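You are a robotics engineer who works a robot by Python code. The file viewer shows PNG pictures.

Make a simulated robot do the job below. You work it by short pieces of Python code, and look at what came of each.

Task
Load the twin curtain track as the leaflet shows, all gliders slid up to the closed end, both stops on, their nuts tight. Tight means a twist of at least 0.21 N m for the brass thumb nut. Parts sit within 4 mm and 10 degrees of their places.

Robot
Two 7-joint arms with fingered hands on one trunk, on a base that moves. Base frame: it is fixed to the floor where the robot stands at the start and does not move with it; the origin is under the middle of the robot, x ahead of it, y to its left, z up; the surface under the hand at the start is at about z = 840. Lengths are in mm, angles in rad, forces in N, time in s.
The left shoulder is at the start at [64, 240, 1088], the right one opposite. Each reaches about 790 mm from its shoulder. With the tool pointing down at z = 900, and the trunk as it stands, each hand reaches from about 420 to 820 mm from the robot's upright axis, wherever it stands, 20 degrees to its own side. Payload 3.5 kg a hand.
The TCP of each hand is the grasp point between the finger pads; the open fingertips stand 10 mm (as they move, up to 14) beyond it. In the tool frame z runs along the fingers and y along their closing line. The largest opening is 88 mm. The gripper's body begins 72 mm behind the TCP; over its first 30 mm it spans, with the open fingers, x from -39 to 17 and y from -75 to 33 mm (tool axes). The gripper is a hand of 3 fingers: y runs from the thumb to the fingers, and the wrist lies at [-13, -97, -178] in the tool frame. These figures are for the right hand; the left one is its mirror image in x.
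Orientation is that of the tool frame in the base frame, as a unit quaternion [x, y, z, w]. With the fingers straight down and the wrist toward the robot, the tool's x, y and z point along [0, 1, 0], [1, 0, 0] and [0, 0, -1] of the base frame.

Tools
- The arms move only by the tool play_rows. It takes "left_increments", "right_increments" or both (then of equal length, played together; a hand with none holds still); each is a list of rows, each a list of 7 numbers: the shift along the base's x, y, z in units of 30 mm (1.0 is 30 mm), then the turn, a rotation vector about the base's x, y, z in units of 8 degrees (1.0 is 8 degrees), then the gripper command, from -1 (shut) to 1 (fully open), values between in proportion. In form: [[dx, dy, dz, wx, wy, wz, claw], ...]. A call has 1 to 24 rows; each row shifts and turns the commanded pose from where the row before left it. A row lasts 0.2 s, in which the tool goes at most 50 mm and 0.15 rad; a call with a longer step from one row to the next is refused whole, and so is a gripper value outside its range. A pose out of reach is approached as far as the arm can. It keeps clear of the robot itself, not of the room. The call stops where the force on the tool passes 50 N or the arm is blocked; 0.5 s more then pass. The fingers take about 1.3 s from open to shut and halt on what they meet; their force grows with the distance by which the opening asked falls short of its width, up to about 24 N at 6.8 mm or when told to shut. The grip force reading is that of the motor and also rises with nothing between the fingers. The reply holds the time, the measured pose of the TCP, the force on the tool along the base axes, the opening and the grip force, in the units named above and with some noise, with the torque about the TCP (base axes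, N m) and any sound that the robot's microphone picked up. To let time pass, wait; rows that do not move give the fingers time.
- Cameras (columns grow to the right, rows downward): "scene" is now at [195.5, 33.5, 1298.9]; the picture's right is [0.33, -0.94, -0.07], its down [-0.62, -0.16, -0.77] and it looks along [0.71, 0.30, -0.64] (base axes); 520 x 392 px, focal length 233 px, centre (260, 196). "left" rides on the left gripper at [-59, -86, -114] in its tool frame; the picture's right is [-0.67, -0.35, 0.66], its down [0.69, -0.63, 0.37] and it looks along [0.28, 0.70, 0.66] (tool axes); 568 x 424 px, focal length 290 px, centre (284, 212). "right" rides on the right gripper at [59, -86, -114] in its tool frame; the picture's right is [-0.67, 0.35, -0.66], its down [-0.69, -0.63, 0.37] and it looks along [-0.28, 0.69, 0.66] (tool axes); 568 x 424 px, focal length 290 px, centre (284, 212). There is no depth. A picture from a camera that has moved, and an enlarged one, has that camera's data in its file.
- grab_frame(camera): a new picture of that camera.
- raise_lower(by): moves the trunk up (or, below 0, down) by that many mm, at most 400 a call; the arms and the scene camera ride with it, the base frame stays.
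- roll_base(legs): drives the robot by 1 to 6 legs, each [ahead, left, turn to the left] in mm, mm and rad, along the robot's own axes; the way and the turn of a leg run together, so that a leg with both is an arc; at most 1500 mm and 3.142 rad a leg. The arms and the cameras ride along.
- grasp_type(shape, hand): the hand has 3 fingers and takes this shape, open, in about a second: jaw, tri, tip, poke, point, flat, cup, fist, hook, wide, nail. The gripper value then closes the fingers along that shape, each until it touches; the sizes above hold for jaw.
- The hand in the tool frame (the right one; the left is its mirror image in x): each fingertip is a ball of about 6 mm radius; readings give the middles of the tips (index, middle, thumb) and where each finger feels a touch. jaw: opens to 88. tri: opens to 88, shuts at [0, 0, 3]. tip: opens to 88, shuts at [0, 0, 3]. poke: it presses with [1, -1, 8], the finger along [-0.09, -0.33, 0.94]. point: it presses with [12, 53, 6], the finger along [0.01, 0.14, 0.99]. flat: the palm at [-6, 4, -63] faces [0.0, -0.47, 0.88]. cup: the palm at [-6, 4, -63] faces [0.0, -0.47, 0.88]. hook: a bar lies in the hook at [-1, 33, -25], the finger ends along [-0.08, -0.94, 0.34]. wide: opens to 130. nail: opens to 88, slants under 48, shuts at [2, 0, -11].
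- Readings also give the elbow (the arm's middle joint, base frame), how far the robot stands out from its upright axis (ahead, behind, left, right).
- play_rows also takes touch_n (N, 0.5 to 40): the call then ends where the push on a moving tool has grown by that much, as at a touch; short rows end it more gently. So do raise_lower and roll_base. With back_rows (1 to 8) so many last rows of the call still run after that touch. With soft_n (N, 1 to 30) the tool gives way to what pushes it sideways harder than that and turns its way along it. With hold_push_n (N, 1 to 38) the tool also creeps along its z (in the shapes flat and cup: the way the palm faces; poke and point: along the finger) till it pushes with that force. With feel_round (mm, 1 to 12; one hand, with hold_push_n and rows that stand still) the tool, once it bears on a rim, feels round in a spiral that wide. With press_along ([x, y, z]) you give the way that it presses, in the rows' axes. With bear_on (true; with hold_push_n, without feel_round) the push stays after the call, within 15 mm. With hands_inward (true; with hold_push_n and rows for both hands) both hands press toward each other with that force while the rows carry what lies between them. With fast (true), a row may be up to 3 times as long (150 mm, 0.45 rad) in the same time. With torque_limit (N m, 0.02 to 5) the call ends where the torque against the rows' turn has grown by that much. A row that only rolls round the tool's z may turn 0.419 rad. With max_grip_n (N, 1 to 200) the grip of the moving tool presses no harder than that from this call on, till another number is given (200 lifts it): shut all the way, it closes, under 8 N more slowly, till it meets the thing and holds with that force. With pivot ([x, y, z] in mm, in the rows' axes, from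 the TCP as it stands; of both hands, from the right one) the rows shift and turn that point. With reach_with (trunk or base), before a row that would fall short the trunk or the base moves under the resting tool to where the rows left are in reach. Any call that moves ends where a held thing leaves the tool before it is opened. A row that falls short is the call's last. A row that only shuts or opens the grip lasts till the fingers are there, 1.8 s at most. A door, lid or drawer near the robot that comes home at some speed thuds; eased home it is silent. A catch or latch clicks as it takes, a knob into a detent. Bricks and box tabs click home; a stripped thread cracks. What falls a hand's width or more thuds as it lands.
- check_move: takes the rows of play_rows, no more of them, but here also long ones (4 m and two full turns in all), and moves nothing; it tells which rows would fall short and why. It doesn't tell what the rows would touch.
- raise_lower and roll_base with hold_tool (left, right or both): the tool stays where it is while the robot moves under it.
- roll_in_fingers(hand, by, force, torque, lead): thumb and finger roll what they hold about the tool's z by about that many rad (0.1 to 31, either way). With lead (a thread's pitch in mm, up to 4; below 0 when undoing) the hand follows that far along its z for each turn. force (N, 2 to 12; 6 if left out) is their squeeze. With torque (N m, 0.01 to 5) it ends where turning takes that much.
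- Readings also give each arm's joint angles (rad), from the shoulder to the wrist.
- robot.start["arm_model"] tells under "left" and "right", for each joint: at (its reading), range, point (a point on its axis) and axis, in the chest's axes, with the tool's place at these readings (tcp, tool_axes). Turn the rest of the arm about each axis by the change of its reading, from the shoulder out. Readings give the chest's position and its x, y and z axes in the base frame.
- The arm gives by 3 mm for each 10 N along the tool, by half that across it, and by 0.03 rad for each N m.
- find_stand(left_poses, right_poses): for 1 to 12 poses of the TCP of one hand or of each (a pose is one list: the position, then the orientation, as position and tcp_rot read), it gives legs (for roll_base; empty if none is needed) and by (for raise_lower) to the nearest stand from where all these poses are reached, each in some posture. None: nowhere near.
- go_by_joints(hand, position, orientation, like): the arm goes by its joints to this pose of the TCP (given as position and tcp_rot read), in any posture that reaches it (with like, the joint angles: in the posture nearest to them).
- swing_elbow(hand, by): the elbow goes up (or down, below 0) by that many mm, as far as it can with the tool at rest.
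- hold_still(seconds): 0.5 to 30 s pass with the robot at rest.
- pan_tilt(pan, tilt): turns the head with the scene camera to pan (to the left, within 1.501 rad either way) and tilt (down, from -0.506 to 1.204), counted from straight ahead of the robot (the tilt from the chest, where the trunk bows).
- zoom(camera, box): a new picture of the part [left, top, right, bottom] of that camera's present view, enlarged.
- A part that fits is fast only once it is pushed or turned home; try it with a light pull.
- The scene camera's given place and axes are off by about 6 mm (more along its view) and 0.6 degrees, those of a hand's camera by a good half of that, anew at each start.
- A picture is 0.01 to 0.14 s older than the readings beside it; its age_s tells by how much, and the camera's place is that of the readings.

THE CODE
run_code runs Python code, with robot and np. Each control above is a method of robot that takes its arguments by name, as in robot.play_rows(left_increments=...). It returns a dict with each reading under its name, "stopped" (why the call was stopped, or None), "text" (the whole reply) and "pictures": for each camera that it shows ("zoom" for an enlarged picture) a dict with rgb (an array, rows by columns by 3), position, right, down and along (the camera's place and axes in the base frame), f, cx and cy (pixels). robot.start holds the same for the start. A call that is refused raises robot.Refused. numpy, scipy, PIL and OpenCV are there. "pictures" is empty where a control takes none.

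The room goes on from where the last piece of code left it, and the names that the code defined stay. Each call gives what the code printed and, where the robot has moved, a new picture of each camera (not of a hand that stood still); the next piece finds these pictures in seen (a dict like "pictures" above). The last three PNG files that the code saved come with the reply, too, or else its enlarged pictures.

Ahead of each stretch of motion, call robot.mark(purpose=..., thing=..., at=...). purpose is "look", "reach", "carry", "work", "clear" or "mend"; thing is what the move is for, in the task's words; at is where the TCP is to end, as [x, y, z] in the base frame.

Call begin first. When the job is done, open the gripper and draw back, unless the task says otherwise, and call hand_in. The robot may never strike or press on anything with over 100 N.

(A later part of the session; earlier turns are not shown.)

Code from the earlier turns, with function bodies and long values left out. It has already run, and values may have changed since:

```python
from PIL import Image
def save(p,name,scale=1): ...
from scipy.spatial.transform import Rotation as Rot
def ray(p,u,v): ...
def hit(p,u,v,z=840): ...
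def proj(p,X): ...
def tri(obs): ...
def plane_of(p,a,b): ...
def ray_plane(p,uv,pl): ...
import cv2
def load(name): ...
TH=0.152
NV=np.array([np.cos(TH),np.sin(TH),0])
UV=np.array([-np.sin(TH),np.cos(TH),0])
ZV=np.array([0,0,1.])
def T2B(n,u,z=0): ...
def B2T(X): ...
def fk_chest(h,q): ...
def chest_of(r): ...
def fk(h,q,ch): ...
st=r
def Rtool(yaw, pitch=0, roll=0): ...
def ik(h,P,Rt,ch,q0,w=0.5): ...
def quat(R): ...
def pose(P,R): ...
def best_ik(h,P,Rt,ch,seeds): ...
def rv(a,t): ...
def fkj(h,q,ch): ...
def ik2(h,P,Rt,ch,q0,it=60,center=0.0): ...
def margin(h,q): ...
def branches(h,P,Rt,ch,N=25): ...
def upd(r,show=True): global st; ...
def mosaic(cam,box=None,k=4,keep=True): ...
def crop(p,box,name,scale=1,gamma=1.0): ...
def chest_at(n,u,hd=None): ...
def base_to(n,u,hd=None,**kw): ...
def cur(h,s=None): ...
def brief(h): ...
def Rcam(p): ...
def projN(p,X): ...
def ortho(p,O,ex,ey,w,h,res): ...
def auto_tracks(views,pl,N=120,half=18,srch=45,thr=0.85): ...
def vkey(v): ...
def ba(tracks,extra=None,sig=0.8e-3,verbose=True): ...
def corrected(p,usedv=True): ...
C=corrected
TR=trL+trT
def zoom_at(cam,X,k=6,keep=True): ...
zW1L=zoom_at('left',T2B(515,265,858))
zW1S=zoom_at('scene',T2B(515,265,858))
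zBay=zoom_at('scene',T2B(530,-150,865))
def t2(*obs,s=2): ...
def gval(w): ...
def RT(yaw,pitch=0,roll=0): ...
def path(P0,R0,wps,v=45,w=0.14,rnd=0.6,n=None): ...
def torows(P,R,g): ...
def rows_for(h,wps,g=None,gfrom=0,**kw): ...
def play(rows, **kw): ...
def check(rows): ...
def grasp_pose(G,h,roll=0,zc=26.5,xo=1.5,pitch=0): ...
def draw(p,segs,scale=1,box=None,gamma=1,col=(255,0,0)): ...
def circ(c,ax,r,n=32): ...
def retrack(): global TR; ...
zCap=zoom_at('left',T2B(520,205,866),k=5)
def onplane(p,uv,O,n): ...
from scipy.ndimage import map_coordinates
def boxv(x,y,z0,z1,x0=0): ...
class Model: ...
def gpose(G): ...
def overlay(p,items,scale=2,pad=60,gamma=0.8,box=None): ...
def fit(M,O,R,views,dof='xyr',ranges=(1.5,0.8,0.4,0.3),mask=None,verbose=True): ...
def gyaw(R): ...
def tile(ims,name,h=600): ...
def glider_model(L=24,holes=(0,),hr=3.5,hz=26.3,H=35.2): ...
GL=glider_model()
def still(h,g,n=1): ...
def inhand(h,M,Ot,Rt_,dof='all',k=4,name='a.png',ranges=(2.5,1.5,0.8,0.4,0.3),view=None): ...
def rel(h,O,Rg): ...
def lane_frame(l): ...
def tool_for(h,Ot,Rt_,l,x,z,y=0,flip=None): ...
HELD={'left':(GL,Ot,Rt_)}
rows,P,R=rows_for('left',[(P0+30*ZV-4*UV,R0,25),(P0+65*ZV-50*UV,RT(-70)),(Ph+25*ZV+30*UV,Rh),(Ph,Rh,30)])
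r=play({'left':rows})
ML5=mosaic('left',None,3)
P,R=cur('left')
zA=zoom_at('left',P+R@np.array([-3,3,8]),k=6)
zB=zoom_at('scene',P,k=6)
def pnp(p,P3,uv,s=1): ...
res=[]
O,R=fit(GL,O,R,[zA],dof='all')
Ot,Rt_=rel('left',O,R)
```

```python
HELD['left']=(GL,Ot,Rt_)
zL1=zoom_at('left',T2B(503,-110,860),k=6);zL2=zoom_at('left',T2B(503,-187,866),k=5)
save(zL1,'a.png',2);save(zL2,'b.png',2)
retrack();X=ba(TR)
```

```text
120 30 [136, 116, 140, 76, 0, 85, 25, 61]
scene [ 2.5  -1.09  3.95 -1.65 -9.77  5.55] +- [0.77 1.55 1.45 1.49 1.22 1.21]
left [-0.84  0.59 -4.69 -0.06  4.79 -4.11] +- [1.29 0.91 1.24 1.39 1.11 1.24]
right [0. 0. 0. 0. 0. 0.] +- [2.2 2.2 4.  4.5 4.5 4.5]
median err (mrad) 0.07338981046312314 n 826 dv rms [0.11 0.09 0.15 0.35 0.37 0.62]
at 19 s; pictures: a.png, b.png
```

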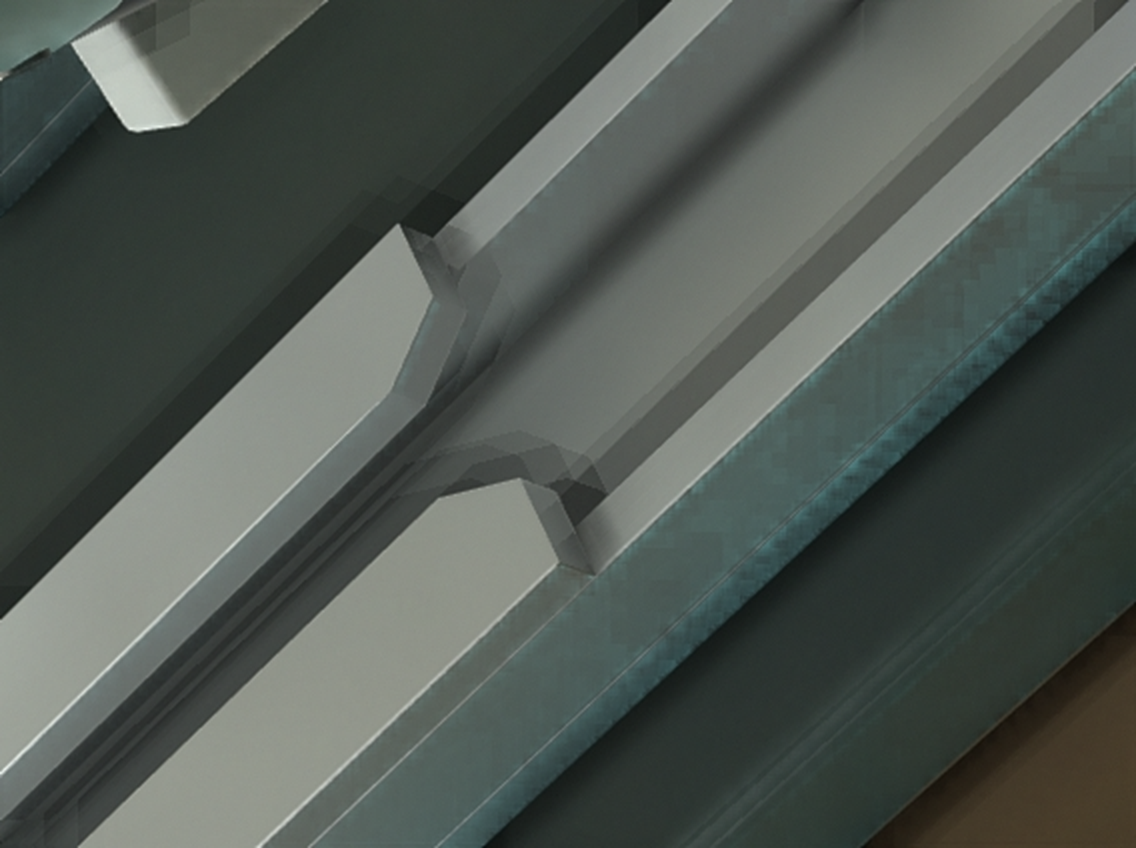

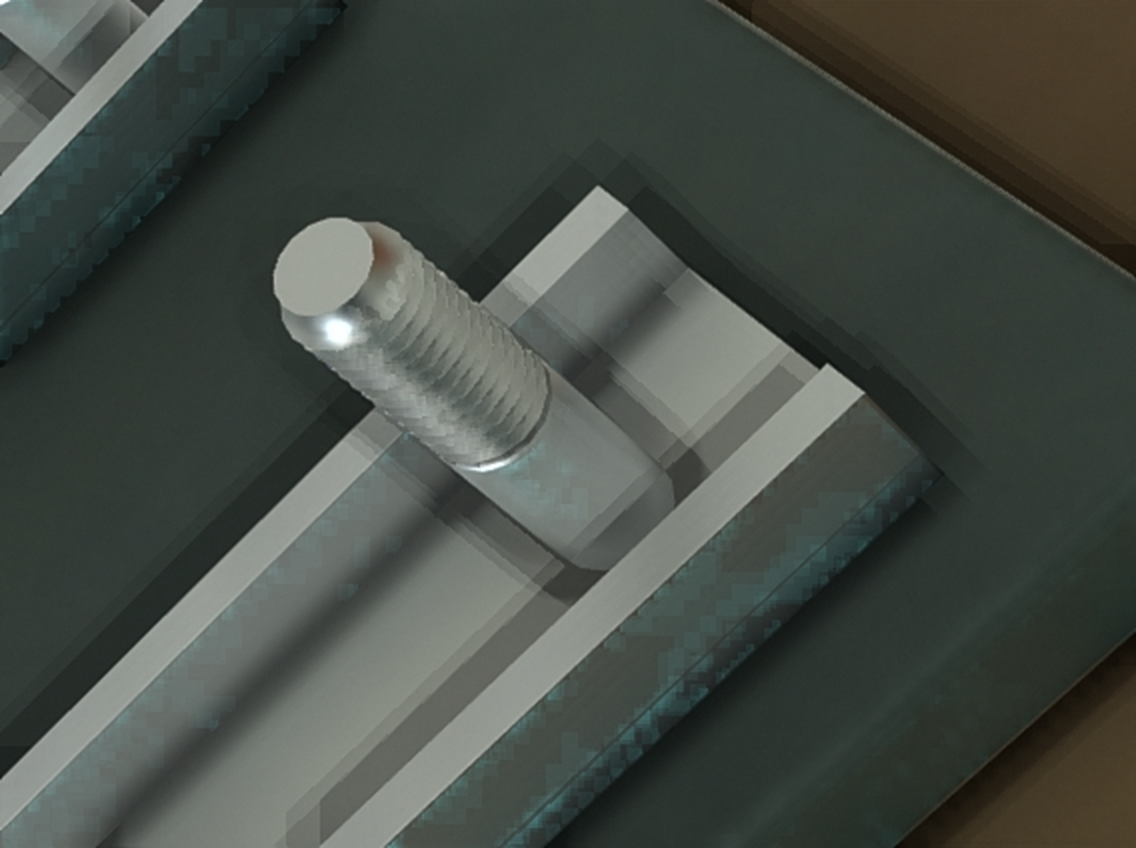

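```python
pts={'lip near outer':((zL1,560,564),(zBay,312,534)),'lip far outer':((zL1,400,224),(zBay,317,426)),'lip near in':((zL1,440,498),(zBay,290,491)),'lip far in':((zL1,392,391),(zBay,290,458)),
'lip near end':((zL1,523,478),(zBay,313,509)),'lip far end':((zL1,433,297),(zBay,317,450)),
'wall near out':((zL2,864,392),(zBay,766,631)),'wall near in':((zL2,828,364),(zBay,765,617)),'wall far in':((zL2,629,210),(zBay,760,528)),'wall far out':((zL2,598,186),(zBay,759,515)),'stud':((zL2,323,267),(zBay,720,517))}
for k,v in pts.items(): print(k,t2(*v))
for nm,p,uv in [('near wall top',zL1,(595,573)),('floor line',zL1,(435,848)),('bottom',zL1,(485,845)),('lipbottom',zL1,(313,845)),('floor line',zL2,(925,455)),('bottom',zL2,(942,475))]:
    print(nm,B2T(onplane(p,uv,T2B(492,-108,0),NV)))
print('far floor',B2T(onplane(zL2,(688,266),T2B(512.6,-198,0),NV)))
print('thread end',B2T(onplane(zL2,(487,468),T2B(499.7,-184,0),NV)))
print(t2((zW1L,940,168),(zW1S,729,425),(zCap,643,428)),t2((zW1S,686,528),(zCap,862,275)))
```

```text
lip near outer (array([ 493.02, -108.5 ,  865.77]), 0.3)
lip far outer (array([ 515.55, -108.4 ,  865.9 ]), 0.0)
lip near in (array([ 500.8 , -103.6 ,  865.88]), 0.3)
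lip far in (array([ 507.9 , -103.34,  865.61]), 0.0)
lip near end (array([ 498.3 , -108.5 ,  865.52]), 0.2)
lip far end (array([ 510.28, -108.55,  866.17]), 0.1)
wall near out (array([ 493.29, -198.52,  863.05]), 0.0)
wall near in (array([ 495.96, -198.45,  863.22]), 0.0)
wall far in (array([ 513.81, -198.41,  862.4 ]), 0.0)
wall far out (array([ 516.29, -198.28,  862.89]), 0.1)
stud (array([ 504.63, -184.14,  887.83]), 0.4)
near wall top [ 492.   -109.17  864.14]
floor line [492.   -88.43 855.74]
bottom [492.   -89.59 852.75]
lipbottom [492.   -86.39 863.54]
floor line [ 492.   -198.29  856.76]
bottom [ 492.   -198.18  854.22]
far floor [ 512.6  -198.35  856.22]
thread end [ 499.7  -182.    872.49]
(array([513.78, 210.77, 867.95]), 0.1) (array([489.27, 210.55, 868.31]), 0.2)
at 19 s; pictures: none, as the robot has not moved
```

```python
def lane_model(xmax=60):
    parts=[np.array([[x,y,z] for x in(-90,xmax) for y in(-11.5,11.5) for z in(-3,0)],float)]
    for s in(-1,1):
        parts.append(np.array([[x,s*y,z] for x in(-90,xmax) for y in(9,11.5) for z in(0,8)],float))
        parts.append(np.array([[x,s*y,z] for x,y in((0,11.5),(0,6),(5,3.5),(xmax,3.5),(xmax,11.5)) for z in(8,10.7)],float))
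    M=Model(parts,[((-75.8,0,32.7),(0,0,1),2.8)])
    k=(M.P[:,0]<xmax-0.01)&((M.P[:,2]>7.9)|(M.P[:,2]<-2.9));M.P=M.P[k];M.D=M.D[k]
    return M
LM=lane_model()
LANE={'F':dict(n0=504.4,u0=-108.5),'B':dict(n0=564.4,u0=-108.0)};LDIR=np.radians(0.49);ZF=855.0
O,R=fit(LM,*lane_frame('F'),[zL1,zL2,zBay],dof='xyzr');print(B2T(O),np.degrees(np.arctan2(-R[:,0]@NV,R[:,0]@UV)))
tile([overlay(z,[(LM,O,R)],box=[0,0,568,424]) for z in(zL1,zL2)],'a.png',800)
O,R=fit(LM,*lane_frame('B'),[ML5,zBay],dof='xyzr');print(B2T(O),np.degrees(np.arctan2(-R[:,0]@NV,R[:,0]@UV)))
O,R=fit(GL,*(lambda P,R:(P+R@Ot,R@Rt_))(*cur('left')),[zA],dof='all');Ot,Rt_=rel('left',O,R);print(Ot,'tips',(np.array(st['left_fingertips'])-Ot)@Rt_)
Ph,Rh=tool_for('left',Ot,Rt_,'F',-15,24)
print(B2T(Ph),np.degrees(Rot.from_matrix(Rtool(TH).T@Rh).as_euler('ZXY')))
rows,P,R=rows_for('left',[(Ph,Rh)],w=0.12)
print(len(rows));print(robot.check_move(left_increments=rows)['text'])
```

```text
fit n 1518 inliers 819 med 0.11
[ 503.96 -108.51  855.36] 0.35999503363879354
fit n 1457 inliers 677 med 0.21
[ 563.99 -108.05  855.15] 0.39117047922759546
fit n 248 inliers 221 med 0.08
[-11.12  14.21  19.5 ] tips [[ 0.16 10.34 22.27]
 [ 0.84 -5.13 27.58]
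 [-2.62  4.65 25.91]]
[ 497.91 -123.71  904.73] [52.75 24.61 43.6 ]
12
every row is in reach
left fingertips at the last pose, as now bent (base frame): [[507.0, -47.0, 902.0], [523.0, -44.0, 907.0], [514.0, -48.0, 907.0]]
at 19 s; pictures: scene, a.png
```

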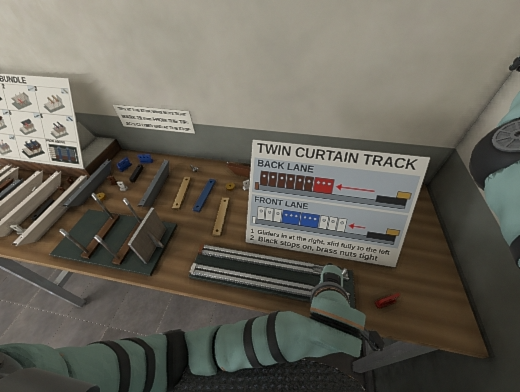

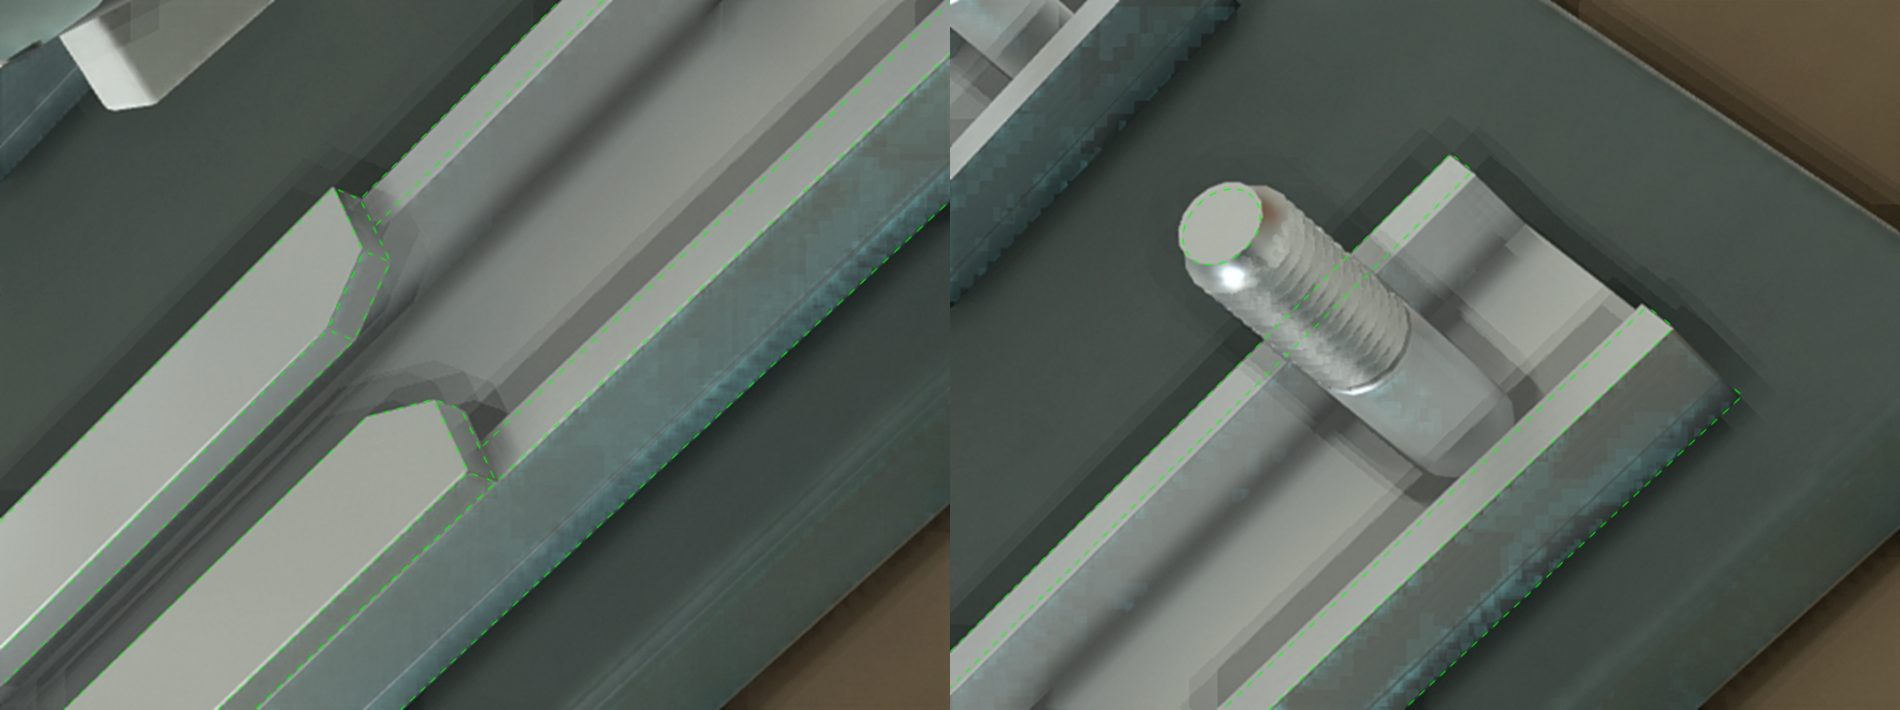

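```python
LANE={'F':dict(n0=504.1,u0=-108.5),'B':dict(n0=564.1,u0=-108.05)};LDIR=np.radians(0.42);ZF=855.3
robot.mark(purpose='mend',thing='white glider 1, twisted in the fingers',at=Ph.tolist())
r=play({'left':rows});print(st['left_fingertips'],st.get('left_touch'))
def lane_rel(O,R,Ol,Rl):
    Rr=Rl.T@R
    if Rr[0,0]<0: Rr=Rr@np.diag([-1,-1,1])
    return Rl.T@(O-Ol),np.degrees(Rot.from_matrix(Rr).as_euler('xyz'))
def measure(h,l,name='a.png',dof='all',k=3,ranges=(2.5,1.5,0.8,0.4,0.3)):
    M,Ot,Rt_=HELD[h];P,R=cur(h);Ol,Rl=lane_frame(l)
    z=zoom_at(h,0.5*(P+R@Ot)+0.5*(Ol-12*Rl[:,0]+8*ZV),k=k)
    z2=zoom_at(h,P+R@(Ot+Rt_@np.array([0,0,14.])),k=5)
    O2,R2=fit(M,P+R@Ot,R@Rt_,[z2],dof=dof,ranges=ranges)
    Ol2,Rl2=fit(LM,Ol,Rl,[z],dof='xyr',ranges=(1.5,0.8,0.4,0.3))
    HELD[h]=(M,)+rel(h,O2,R2)
    print('lane shift',Rl.T@(Ol2-Ol),np.degrees(Rot.from_matrix(Rl.T@Rl2).as_rotvec())[2].round(2),'| part in lane',*lane_rel(O2,R2,Ol2,Rl2))
    Image.fromarray(overlay(z,[(M,O2,R2),(LM,Ol2,Rl2)],box=[0,0,568,424])).save(name)
    return O2,R2,Ol2,Rl2
o=measure('left','F')
zs=zoom_at('scene',T2B(503,-150,890),k=6);crop(zs,[0,0,520,392],'b.png',2,0.7)
```

```text
left T [ 499.58 -123.37  905.8 ] yaw/pitch/roll [-52.72  24.77  43.58] w 0.0 gf 17.7 F [ 0.56  1.03 -0.1 ] q [ 0.95 -0.03 -1.41  1.67  1.11 -2.4   1.25] elb [ 428.8   116.62 1065.8 ]
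[[-5.8, -6.4, -0.6], [4.8, 5.2, 5.0], [1.1, 4.1, -1.3]] [None, [3.9, 4.6, 2.0], None]
fit n 175 inliers 130 med 0.11
fit n 432 inliers 222 med 0.2
lane shift [-0.23 -0.2   0.  ] -0.1 | part in lane [-14.29  -3.01  27.83] [-16.37  -4.08   2.83]
at 22 s; pictures: scene, left, a.png, b.png
```

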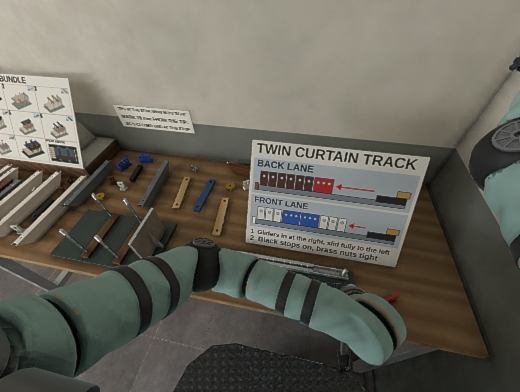

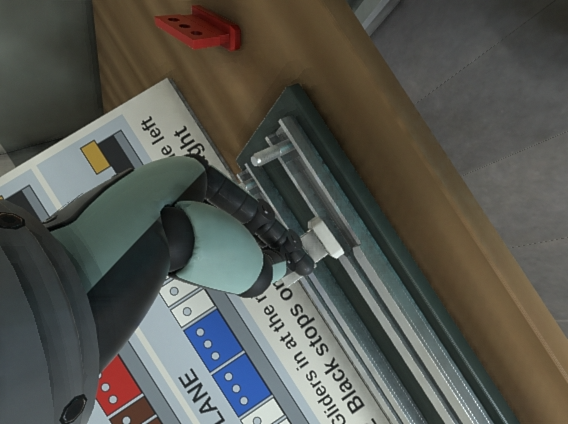

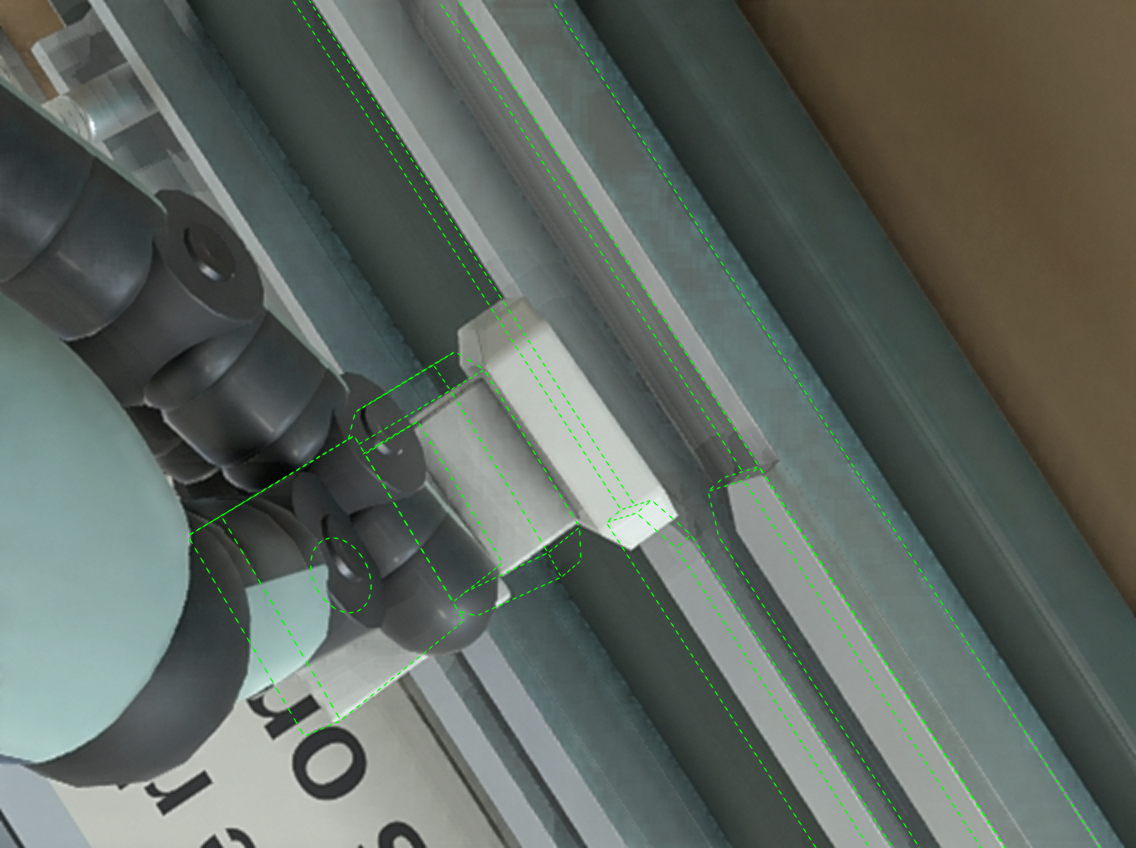

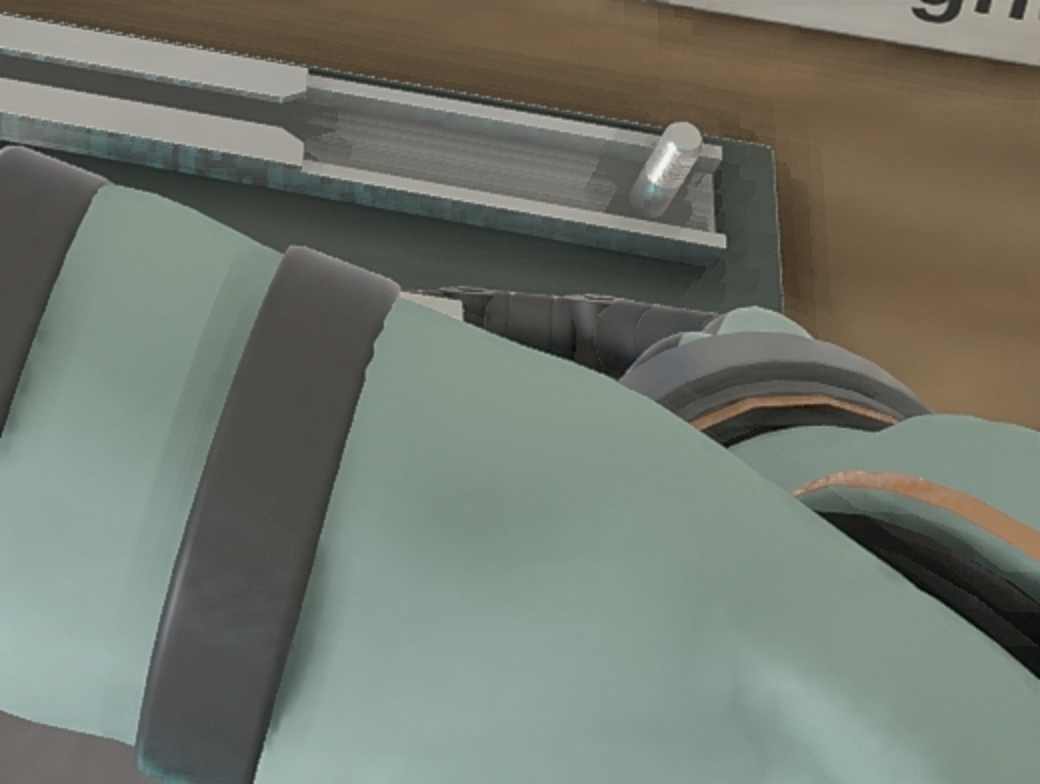

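```python
P,R=cur('left')
zA=zoom_at('left',P+R@np.array([-3,3,10]),k=6);save(zA,'a.png',2)
def fit_score(M,O,R,p):
    pc=C(p);v=M.visible(R.T@(pc['position']-O));P=M.P[v]@R.T+O;D=M.D[v]@R.T
    uv,zz=projN(pc,P);t=projN(pc,P+.1*D)[0]-uv;t/=np.linalg.norm(t,axis=1)[:,None]+1e-9;nn=np.c_[-t[:,1],t[:,0]]
    if 'sm' not in p: p['sm']=cv2.GaussianBlur((np.asarray(p['rgb']).astype(np.float32)/255)**0.6,(0,0),1.1)
    im=p['sm'];f=lambda S:np.stack([map_coordinates(im[...,c],[S[:,1]-.5,S[:,0]-.5],order=1,mode='nearest') for c in range(3)],-1)
    g=np.linalg.norm(f(uv+1.5*nn)-f(uv-1.5*nn),axis=1)
    return float(np.minimum(g,0.12).sum()/0.12)
```

```text
at 22 s; pictures: a.png
```

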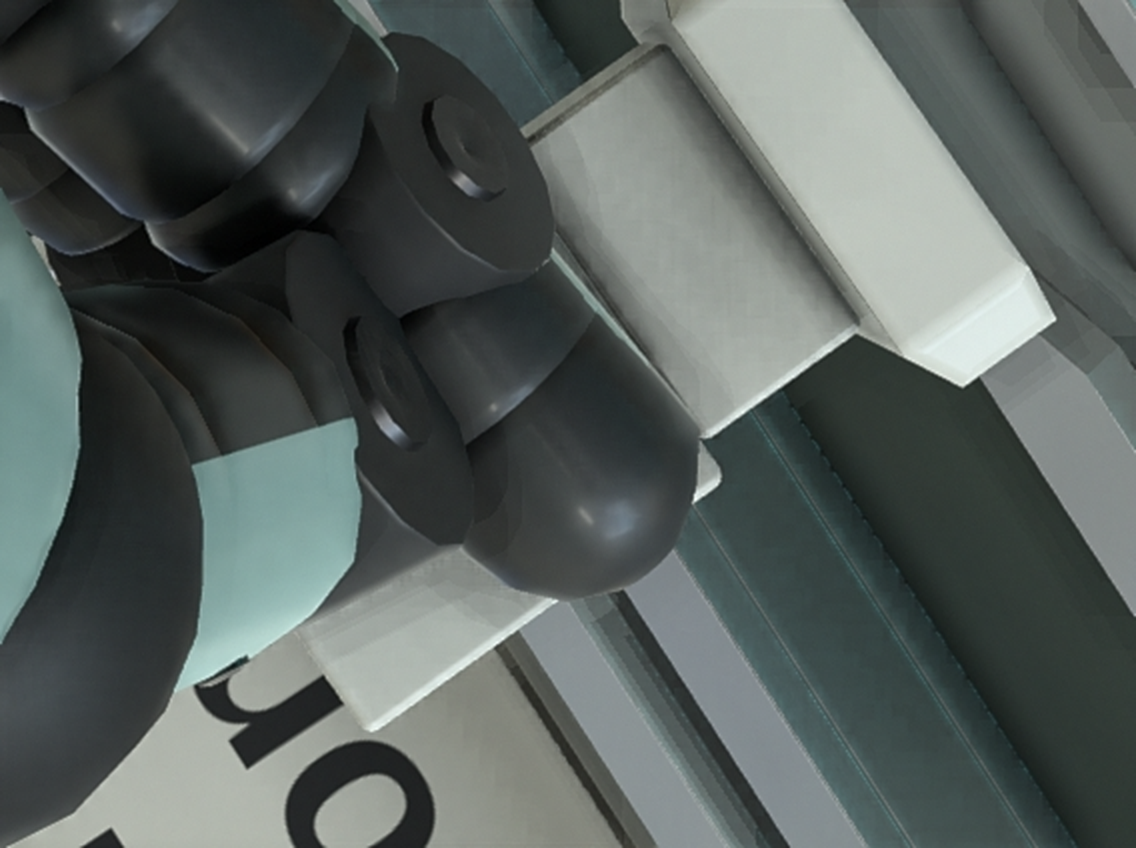

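```python
P3=[(8,2.5,6.3),(-8,2.5,6.3),(9,8,6.3),(9,8,0),(12,6,0),(12,6,4),(10,2.5,35.2),(10,2.5,15.4),(8,2.5,15.4),(-9,8,6.3)]
uv=[(860,330),(662,44),(910,358),(1028,266),(1057,318),(963,387),(370,733),(724,482),(706,438),(672,18)]
O,R,e=pnp(zA,P3,uv,2);print(e)
O,R=fit(GL,O,R,[zA],dof='all',ranges=(0.8,0.4,0.3))
Ot,Rt_=rel('left',O,R);HELD['left']=(GL,Ot,Rt_);print(Ot);print(Rt_)
print('tips in glider frame',(np.array(st['left_fingertips'])-Ot)@Rt_)
print(lane_rel(O,R,*lane_frame('F')))
Image.fromarray(overlay(zA,[(GL,O,R)],pad=150)).save('a.png')
Ph,Rh=tool_for('left',Ot,Rt_,'F',-15,0,flip=0)
print(B2T(Ph),np.degrees(Rot.from_matrix(Rtool(TH).T@Rh).as_euler('ZXY')))
for nm,x in dict(wrist=(13,-97,-178),cam=(-59,-86,-114),pip=(-10,32,-28)).items(): print(nm,B2T(Ph+Rh@np.array(x)))
```

```text
[ 5.46  7.21  4.68 10.   12.67 15.42  4.51  4.54  6.11  1.3 ]
fit n 207 inliers 179 med 0.05
[-23.97   5.26  10.19]
[[ 0.18 -0.35  0.92]
 [-0.72 -0.68 -0.13]
 [ 0.67 -0.64 -0.37]]
tips in glider frame [[ 4.3   8.44 22.2 ]
 [ 1.62 -6.82 28.38]
 [-2.49 -0.75 27.48]]
(array([-16.84,  16.05,  26.59]), array([29.02,  1.83,  0.55]))
[ 502.58 -122.38  881.8 ] [45.94  7.23 67.83]
wrist [ 327.66 -171.61  972.57]
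cam [ 350.37 -148.92  881.08]
pip [ 503.43 -165.96  879.07]
at 22 s; pictures: a.png
```

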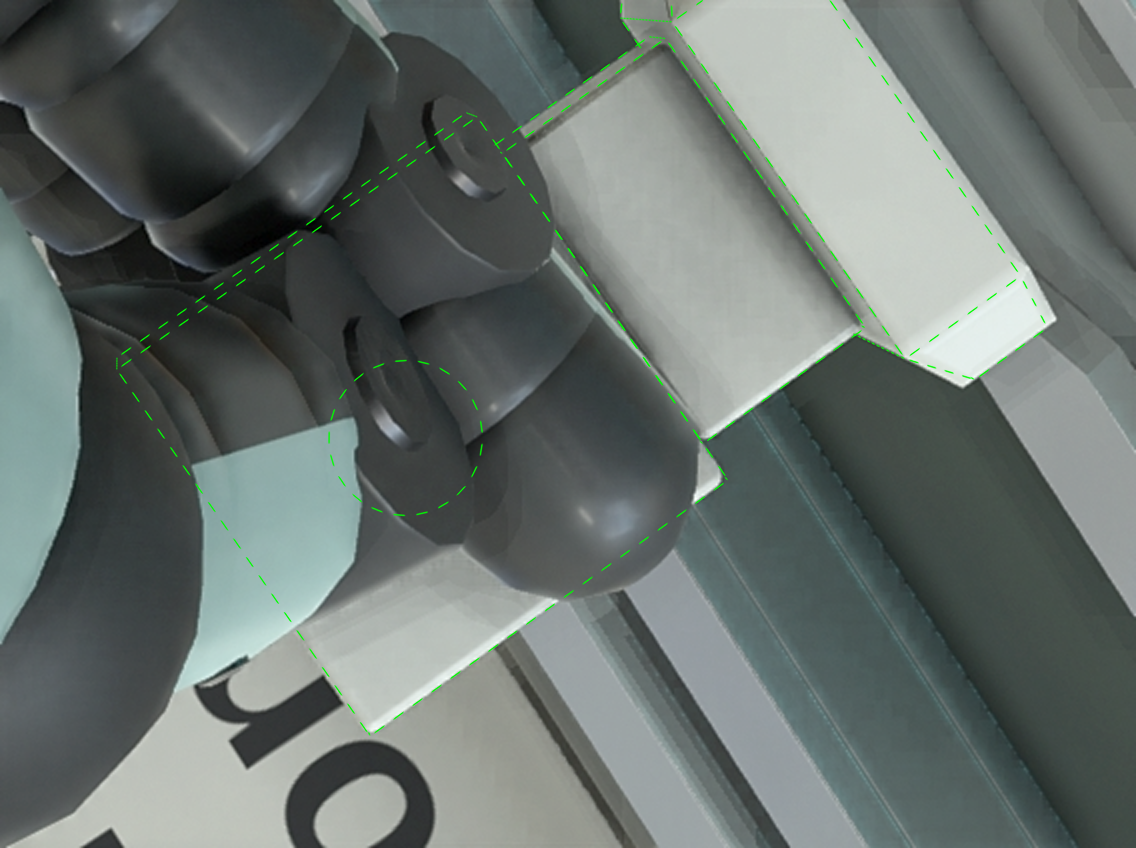

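```python
def tool_for2(h,l,x,z,y=0,tilt=(0,0,0),Ol=None,Rl=None):
    M,Ot,Rt_=HELD[h]
    if Ol is None: Ol,Rl=lane_frame(l)
    Pc,Rc=cur(h);f=0 if (Rc@Rt_)[:,0]@Rl[:,0]>0 else 1
    Rg=Rl@Rot.from_euler('xyz',np.radians(tilt)).as_matrix()@Rot.from_euler('z',np.pi*f).as_matrix();R=Rg@Rt_.T
    return Ol+Rl@np.array([x,y,z])-R@Ot,R
for tl in (10,14,18):
    Ph,Rh=tool_for2('left','F',-16,15,tilt=(tl,0,0));Pd,Rd=tool_for2('left','F',-16,1,y=4,tilt=(tl,0,0))
    rows,P,R=rows_for('left',[(Ph,Rh),(Pd,Rd),(Pd+60*UV,Rd)],w=0.1)
    print(tl,B2T(Pd+Rd@np.array((13,-97,-178))),robot.check_move(left_increments=rows)['text'])
```

```text
10 [ 346.72 -172.47 1002.51] every row is in reach
left fingertips at the last pose, as now bent (base frame): [[499.0, 15.0, 880.0], [514.0, 15.0, 883.0], [509.0, 10.0, 884.0]]
14 [ 357.29 -172.4  1012.88] every row is in reach
left fingertips at the last pose, as now bent (base frame): [[500.0, 15.0, 880.0], [516.0, 15.0, 882.0], [511.0, 10.0, 883.0]]
18 [ 368.56 -172.31 1022.5 ] every row is in reach
left fingertips at the last pose, as now bent (base frame): [[502.0, 15.0, 880.0], [518.0, 15.0, 881.0], [513.0, 11.0, 882.0]]
at 22 s; pictures: scene
```

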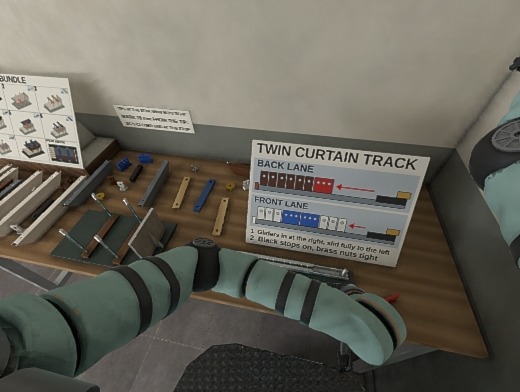

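```python
Ph,Rh=tool_for2('left','F',-16,14,y=0,tilt=(8,0,0))
rows,P,R=rows_for('left',[(Ph,Rh)],w=0.1)
r=play({'left':rows});print(st['left_fingertips'],st.get('left_touch'))
o=measure('left','F')
print('tips in glider frame',(np.array(st['left_fingertips'])-HELD['left'][1])@HELD['left'][2])
zs=zoom_at('scene',T2B(503,-140,880),k=6);Image.fromarray(overlay(zs,[(GL,o[0],o[1])],scale=4,pad=70)).save('b.png')
```

```text
left T [ 505.91 -124.34  894.6 ] yaw/pitch/roll [-47.01  12.48  62.  ] w 0.0 gf 18.3 F [-0.7   0.71 -0.4 ] q [ 0.94 -0.09 -1.64  1.56  0.85 -2.5   1.44] elb [ 418.07  100.05 1054.8 ]
[[-4.5, -6.1, -1.0], [4.8, 4.4, 3.5], [1.1, 4.1, -1.3]] [None, [3.3, 4.8, 1.2], None]
fit n 247 inliers 176 med 0.11
fit n 542 inliers 471 med 0.09
lane shift [-0.05  0.13  0.  ] -0.39 | part in lane [-16.36   1.43  15.67] [10.57 -2.92  4.77]
tips in glider frame [[ 4.8   6.96 20.38]
 [ 1.06 -5.8  26.71]
 [-2.28 -1.01 25.04]]
at 23 s; pictures: scene, left, a.png, b.png
```

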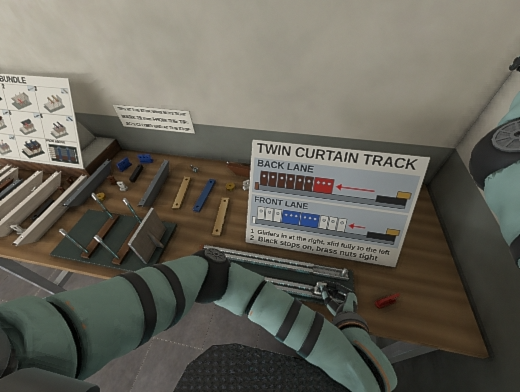

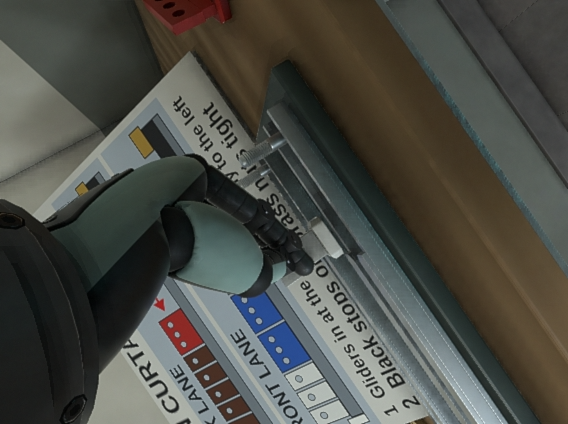

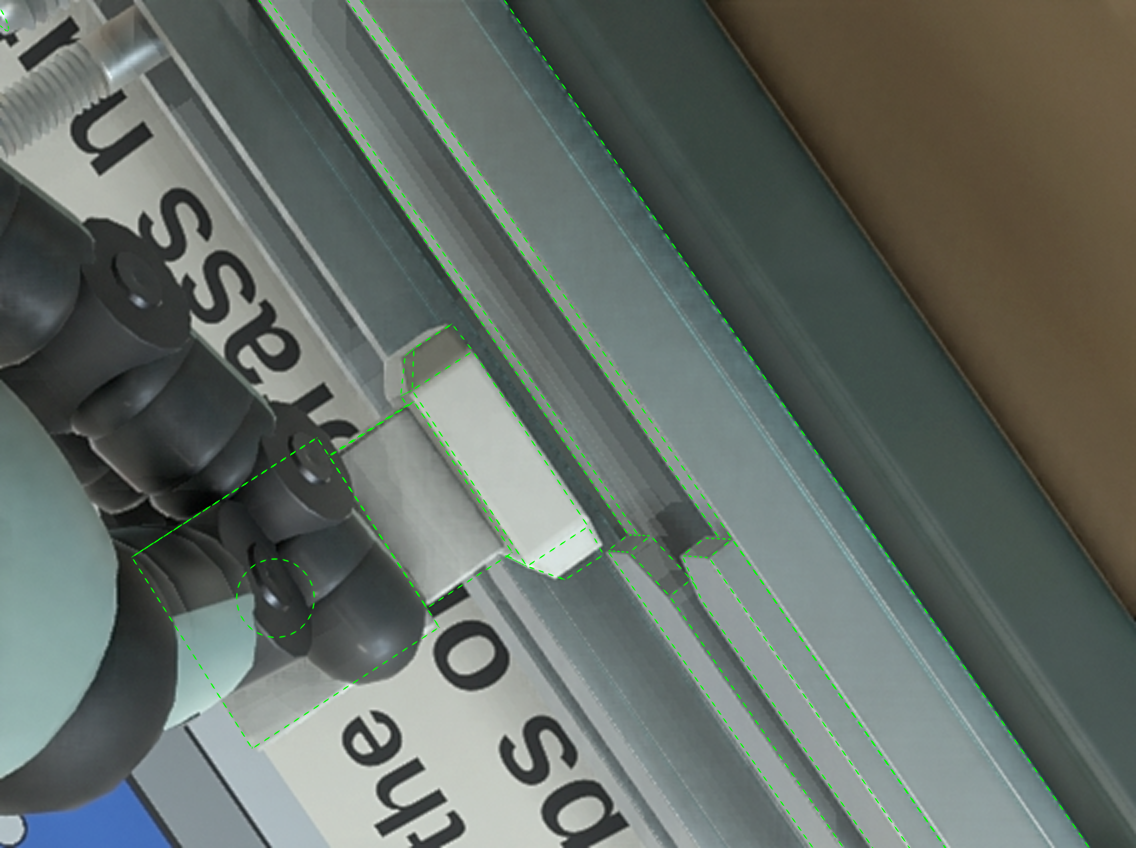

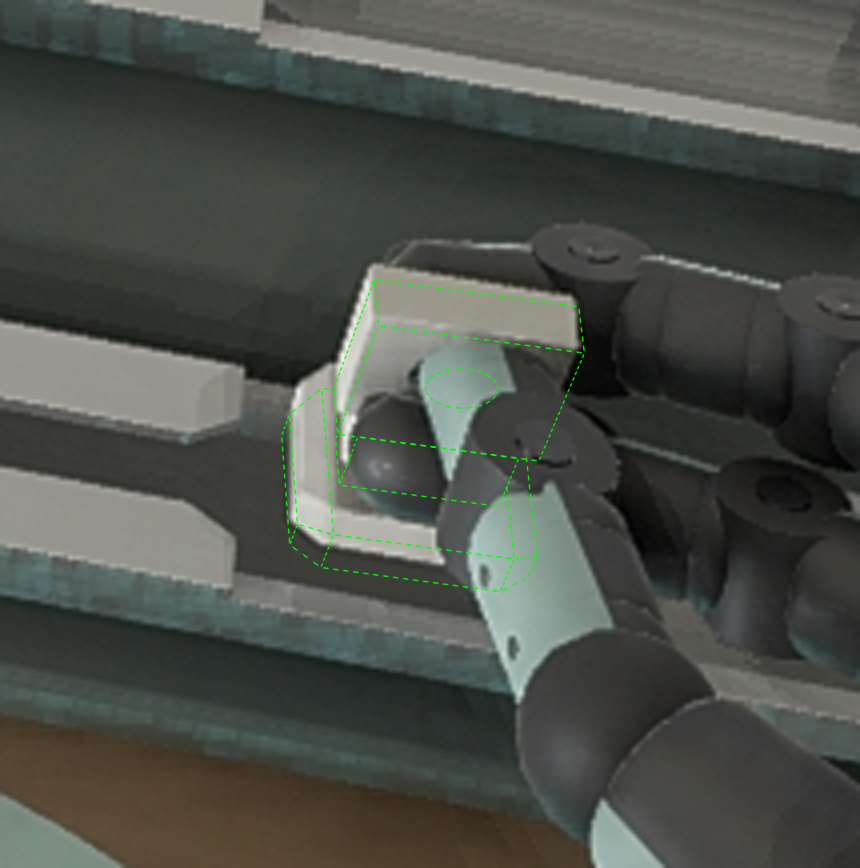

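```python
P,R=cur('left');zA=zoom_at('left',o[0]+14*ZV,k=5)
Ol,Rl=lane_frame('F')
Ols,Rls=fit(LM,*lane_frame('B'),[zs],dof='xyr');print('scene lane shift',Rl.T@(Ols-lane_frame('B')[0]))
O,R=fit(GL,o[0]+2*NV,o[1],[zA,zs],dof='all',ranges=(2,1.5,0.8,0.4,0.3))
print(lane_rel(O,R,Ol,Rl));HELD['left']=(GL,)+rel('left',O,R)
print('tips in glider frame',(np.array(st['left_fingertips'])-HELD['left'][1])@HELD['left'][2])
tile([overlay(zs,[(GL,O,R),(LM,Ol,Rl)],scale=4,box=[150,100,370,300]),overlay(zA,[(GL,O,R)])],'a.png',800)
```

```text
fit n 805 inliers 338 med 0.22
scene lane shift [-0.38  0.22  0.  ]
fit n 532 inliers 309 med 0.17
(array([-16.46,  -0.77,  15.53]), array([ 8.53, -1.77,  2.62]))
tips in glider frame [[ 4.46  8.79 20.46]
 [ 1.06 -4.31 26.26]
 [-2.41  0.42 24.72]]
at 23 s; pictures: a.png
```

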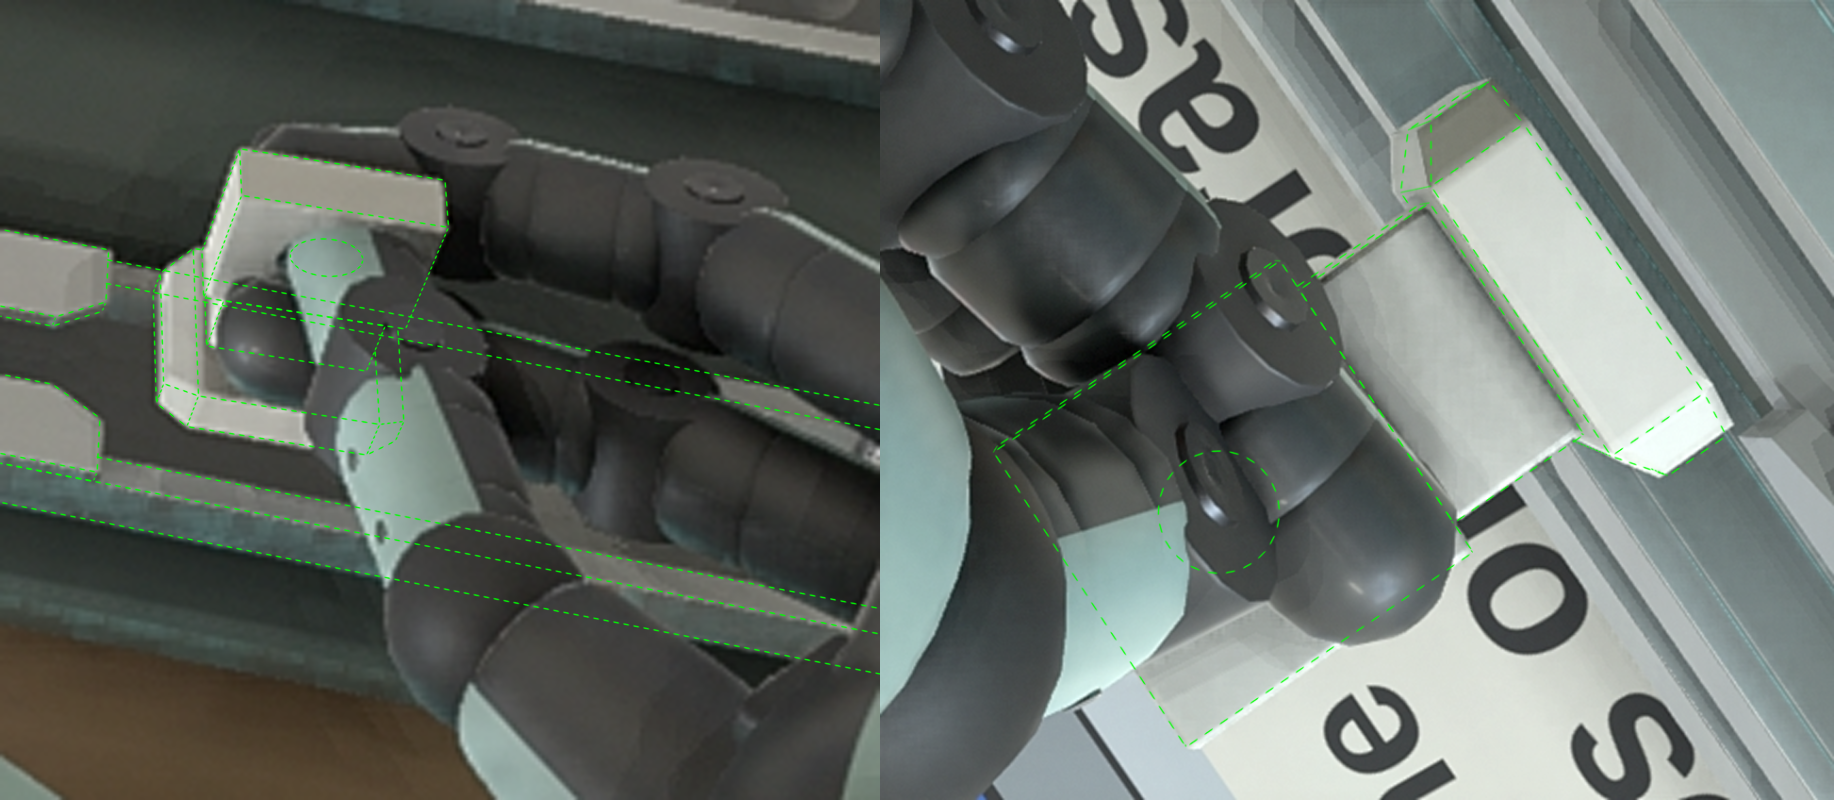

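```python
Pa,Ra=tool_for2('left','F',-16,10.5,y=0.2,tilt=(3,0,0));Pd,Rd=tool_for2('left','F',-16,0.6,y=0.2,tilt=(3,0,0))
rows,P,R=rows_for('left',[(Pa,Ra),(Pd,Rd,5)],w=0.06,rnd=0.2)
t=robot.check_move(left_increments=rows)['text'];print(t)
if t.startswith('every'):
    robot.mark(purpose='carry',thing='white glider 1 into the front lane',at=Pd.tolist())
    r=play({'left':rows},touch_n=4);print(st['left_fingertips'],st.get('left_touch'))
def measure2(h,l,name='a.png',ranges=(2,1.5,0.8,0.4,0.3)):
    M,Ot,Rt_=HELD[h];P,R=cur(h);O,R=P+R@Ot,R@Rt_;Ol,Rl=lane_frame(l)
    zA=zoom_at(h,O+14*ZV,k=4);zs=zoom_at('scene',O+14*ZV,k=6)
    O,R=fit(M,O,R,[zA,zs],dof='all',ranges=ranges);HELD[h]=(M,)+rel(h,O,R)
    print('part in lane',*lane_rel(O,R,Ol,Rl))
    tile([overlay(zs,[(M,O,R),(LM,Ol,Rl)],scale=4,box=[150,100,370,300]),overlay(zA,[(M,O,R),(LM,Ol,Rl)],box=[0,0,568,424])],name,800)
measure2('left','F')
```

```text
every row is in reach
left fingertips at the last pose, as now bent (base frame): [[508.0, -43.0, 878.0], [522.0, -45.0, 883.0], [518.0, -48.0, 882.0]]
left T [ 502.79 -123.55  879.7 ] yaw/pitch/roll [-49.04   7.64  65.34] w 0.0 gf 17.8 F [-0.26  0.95 -0.5 ] q [ 0.85 -0.08 -1.69  1.54  0.6  -2.41  1.38] elb [ 405.23  110.01 1038.  ]
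[[-4.5, -6.1, -1.0], [4.8, 4.4, 3.5], [1.1, 4.1, -1.3]] [None, [3.7, 5.2, 0.9], None]
fit n 453 inliers 229 med 0.2
part in lane [-15.92   0.99   0.96] [ 4.02  0.05 -1.29]
at 25 s; pictures: scene, left, a.png
```

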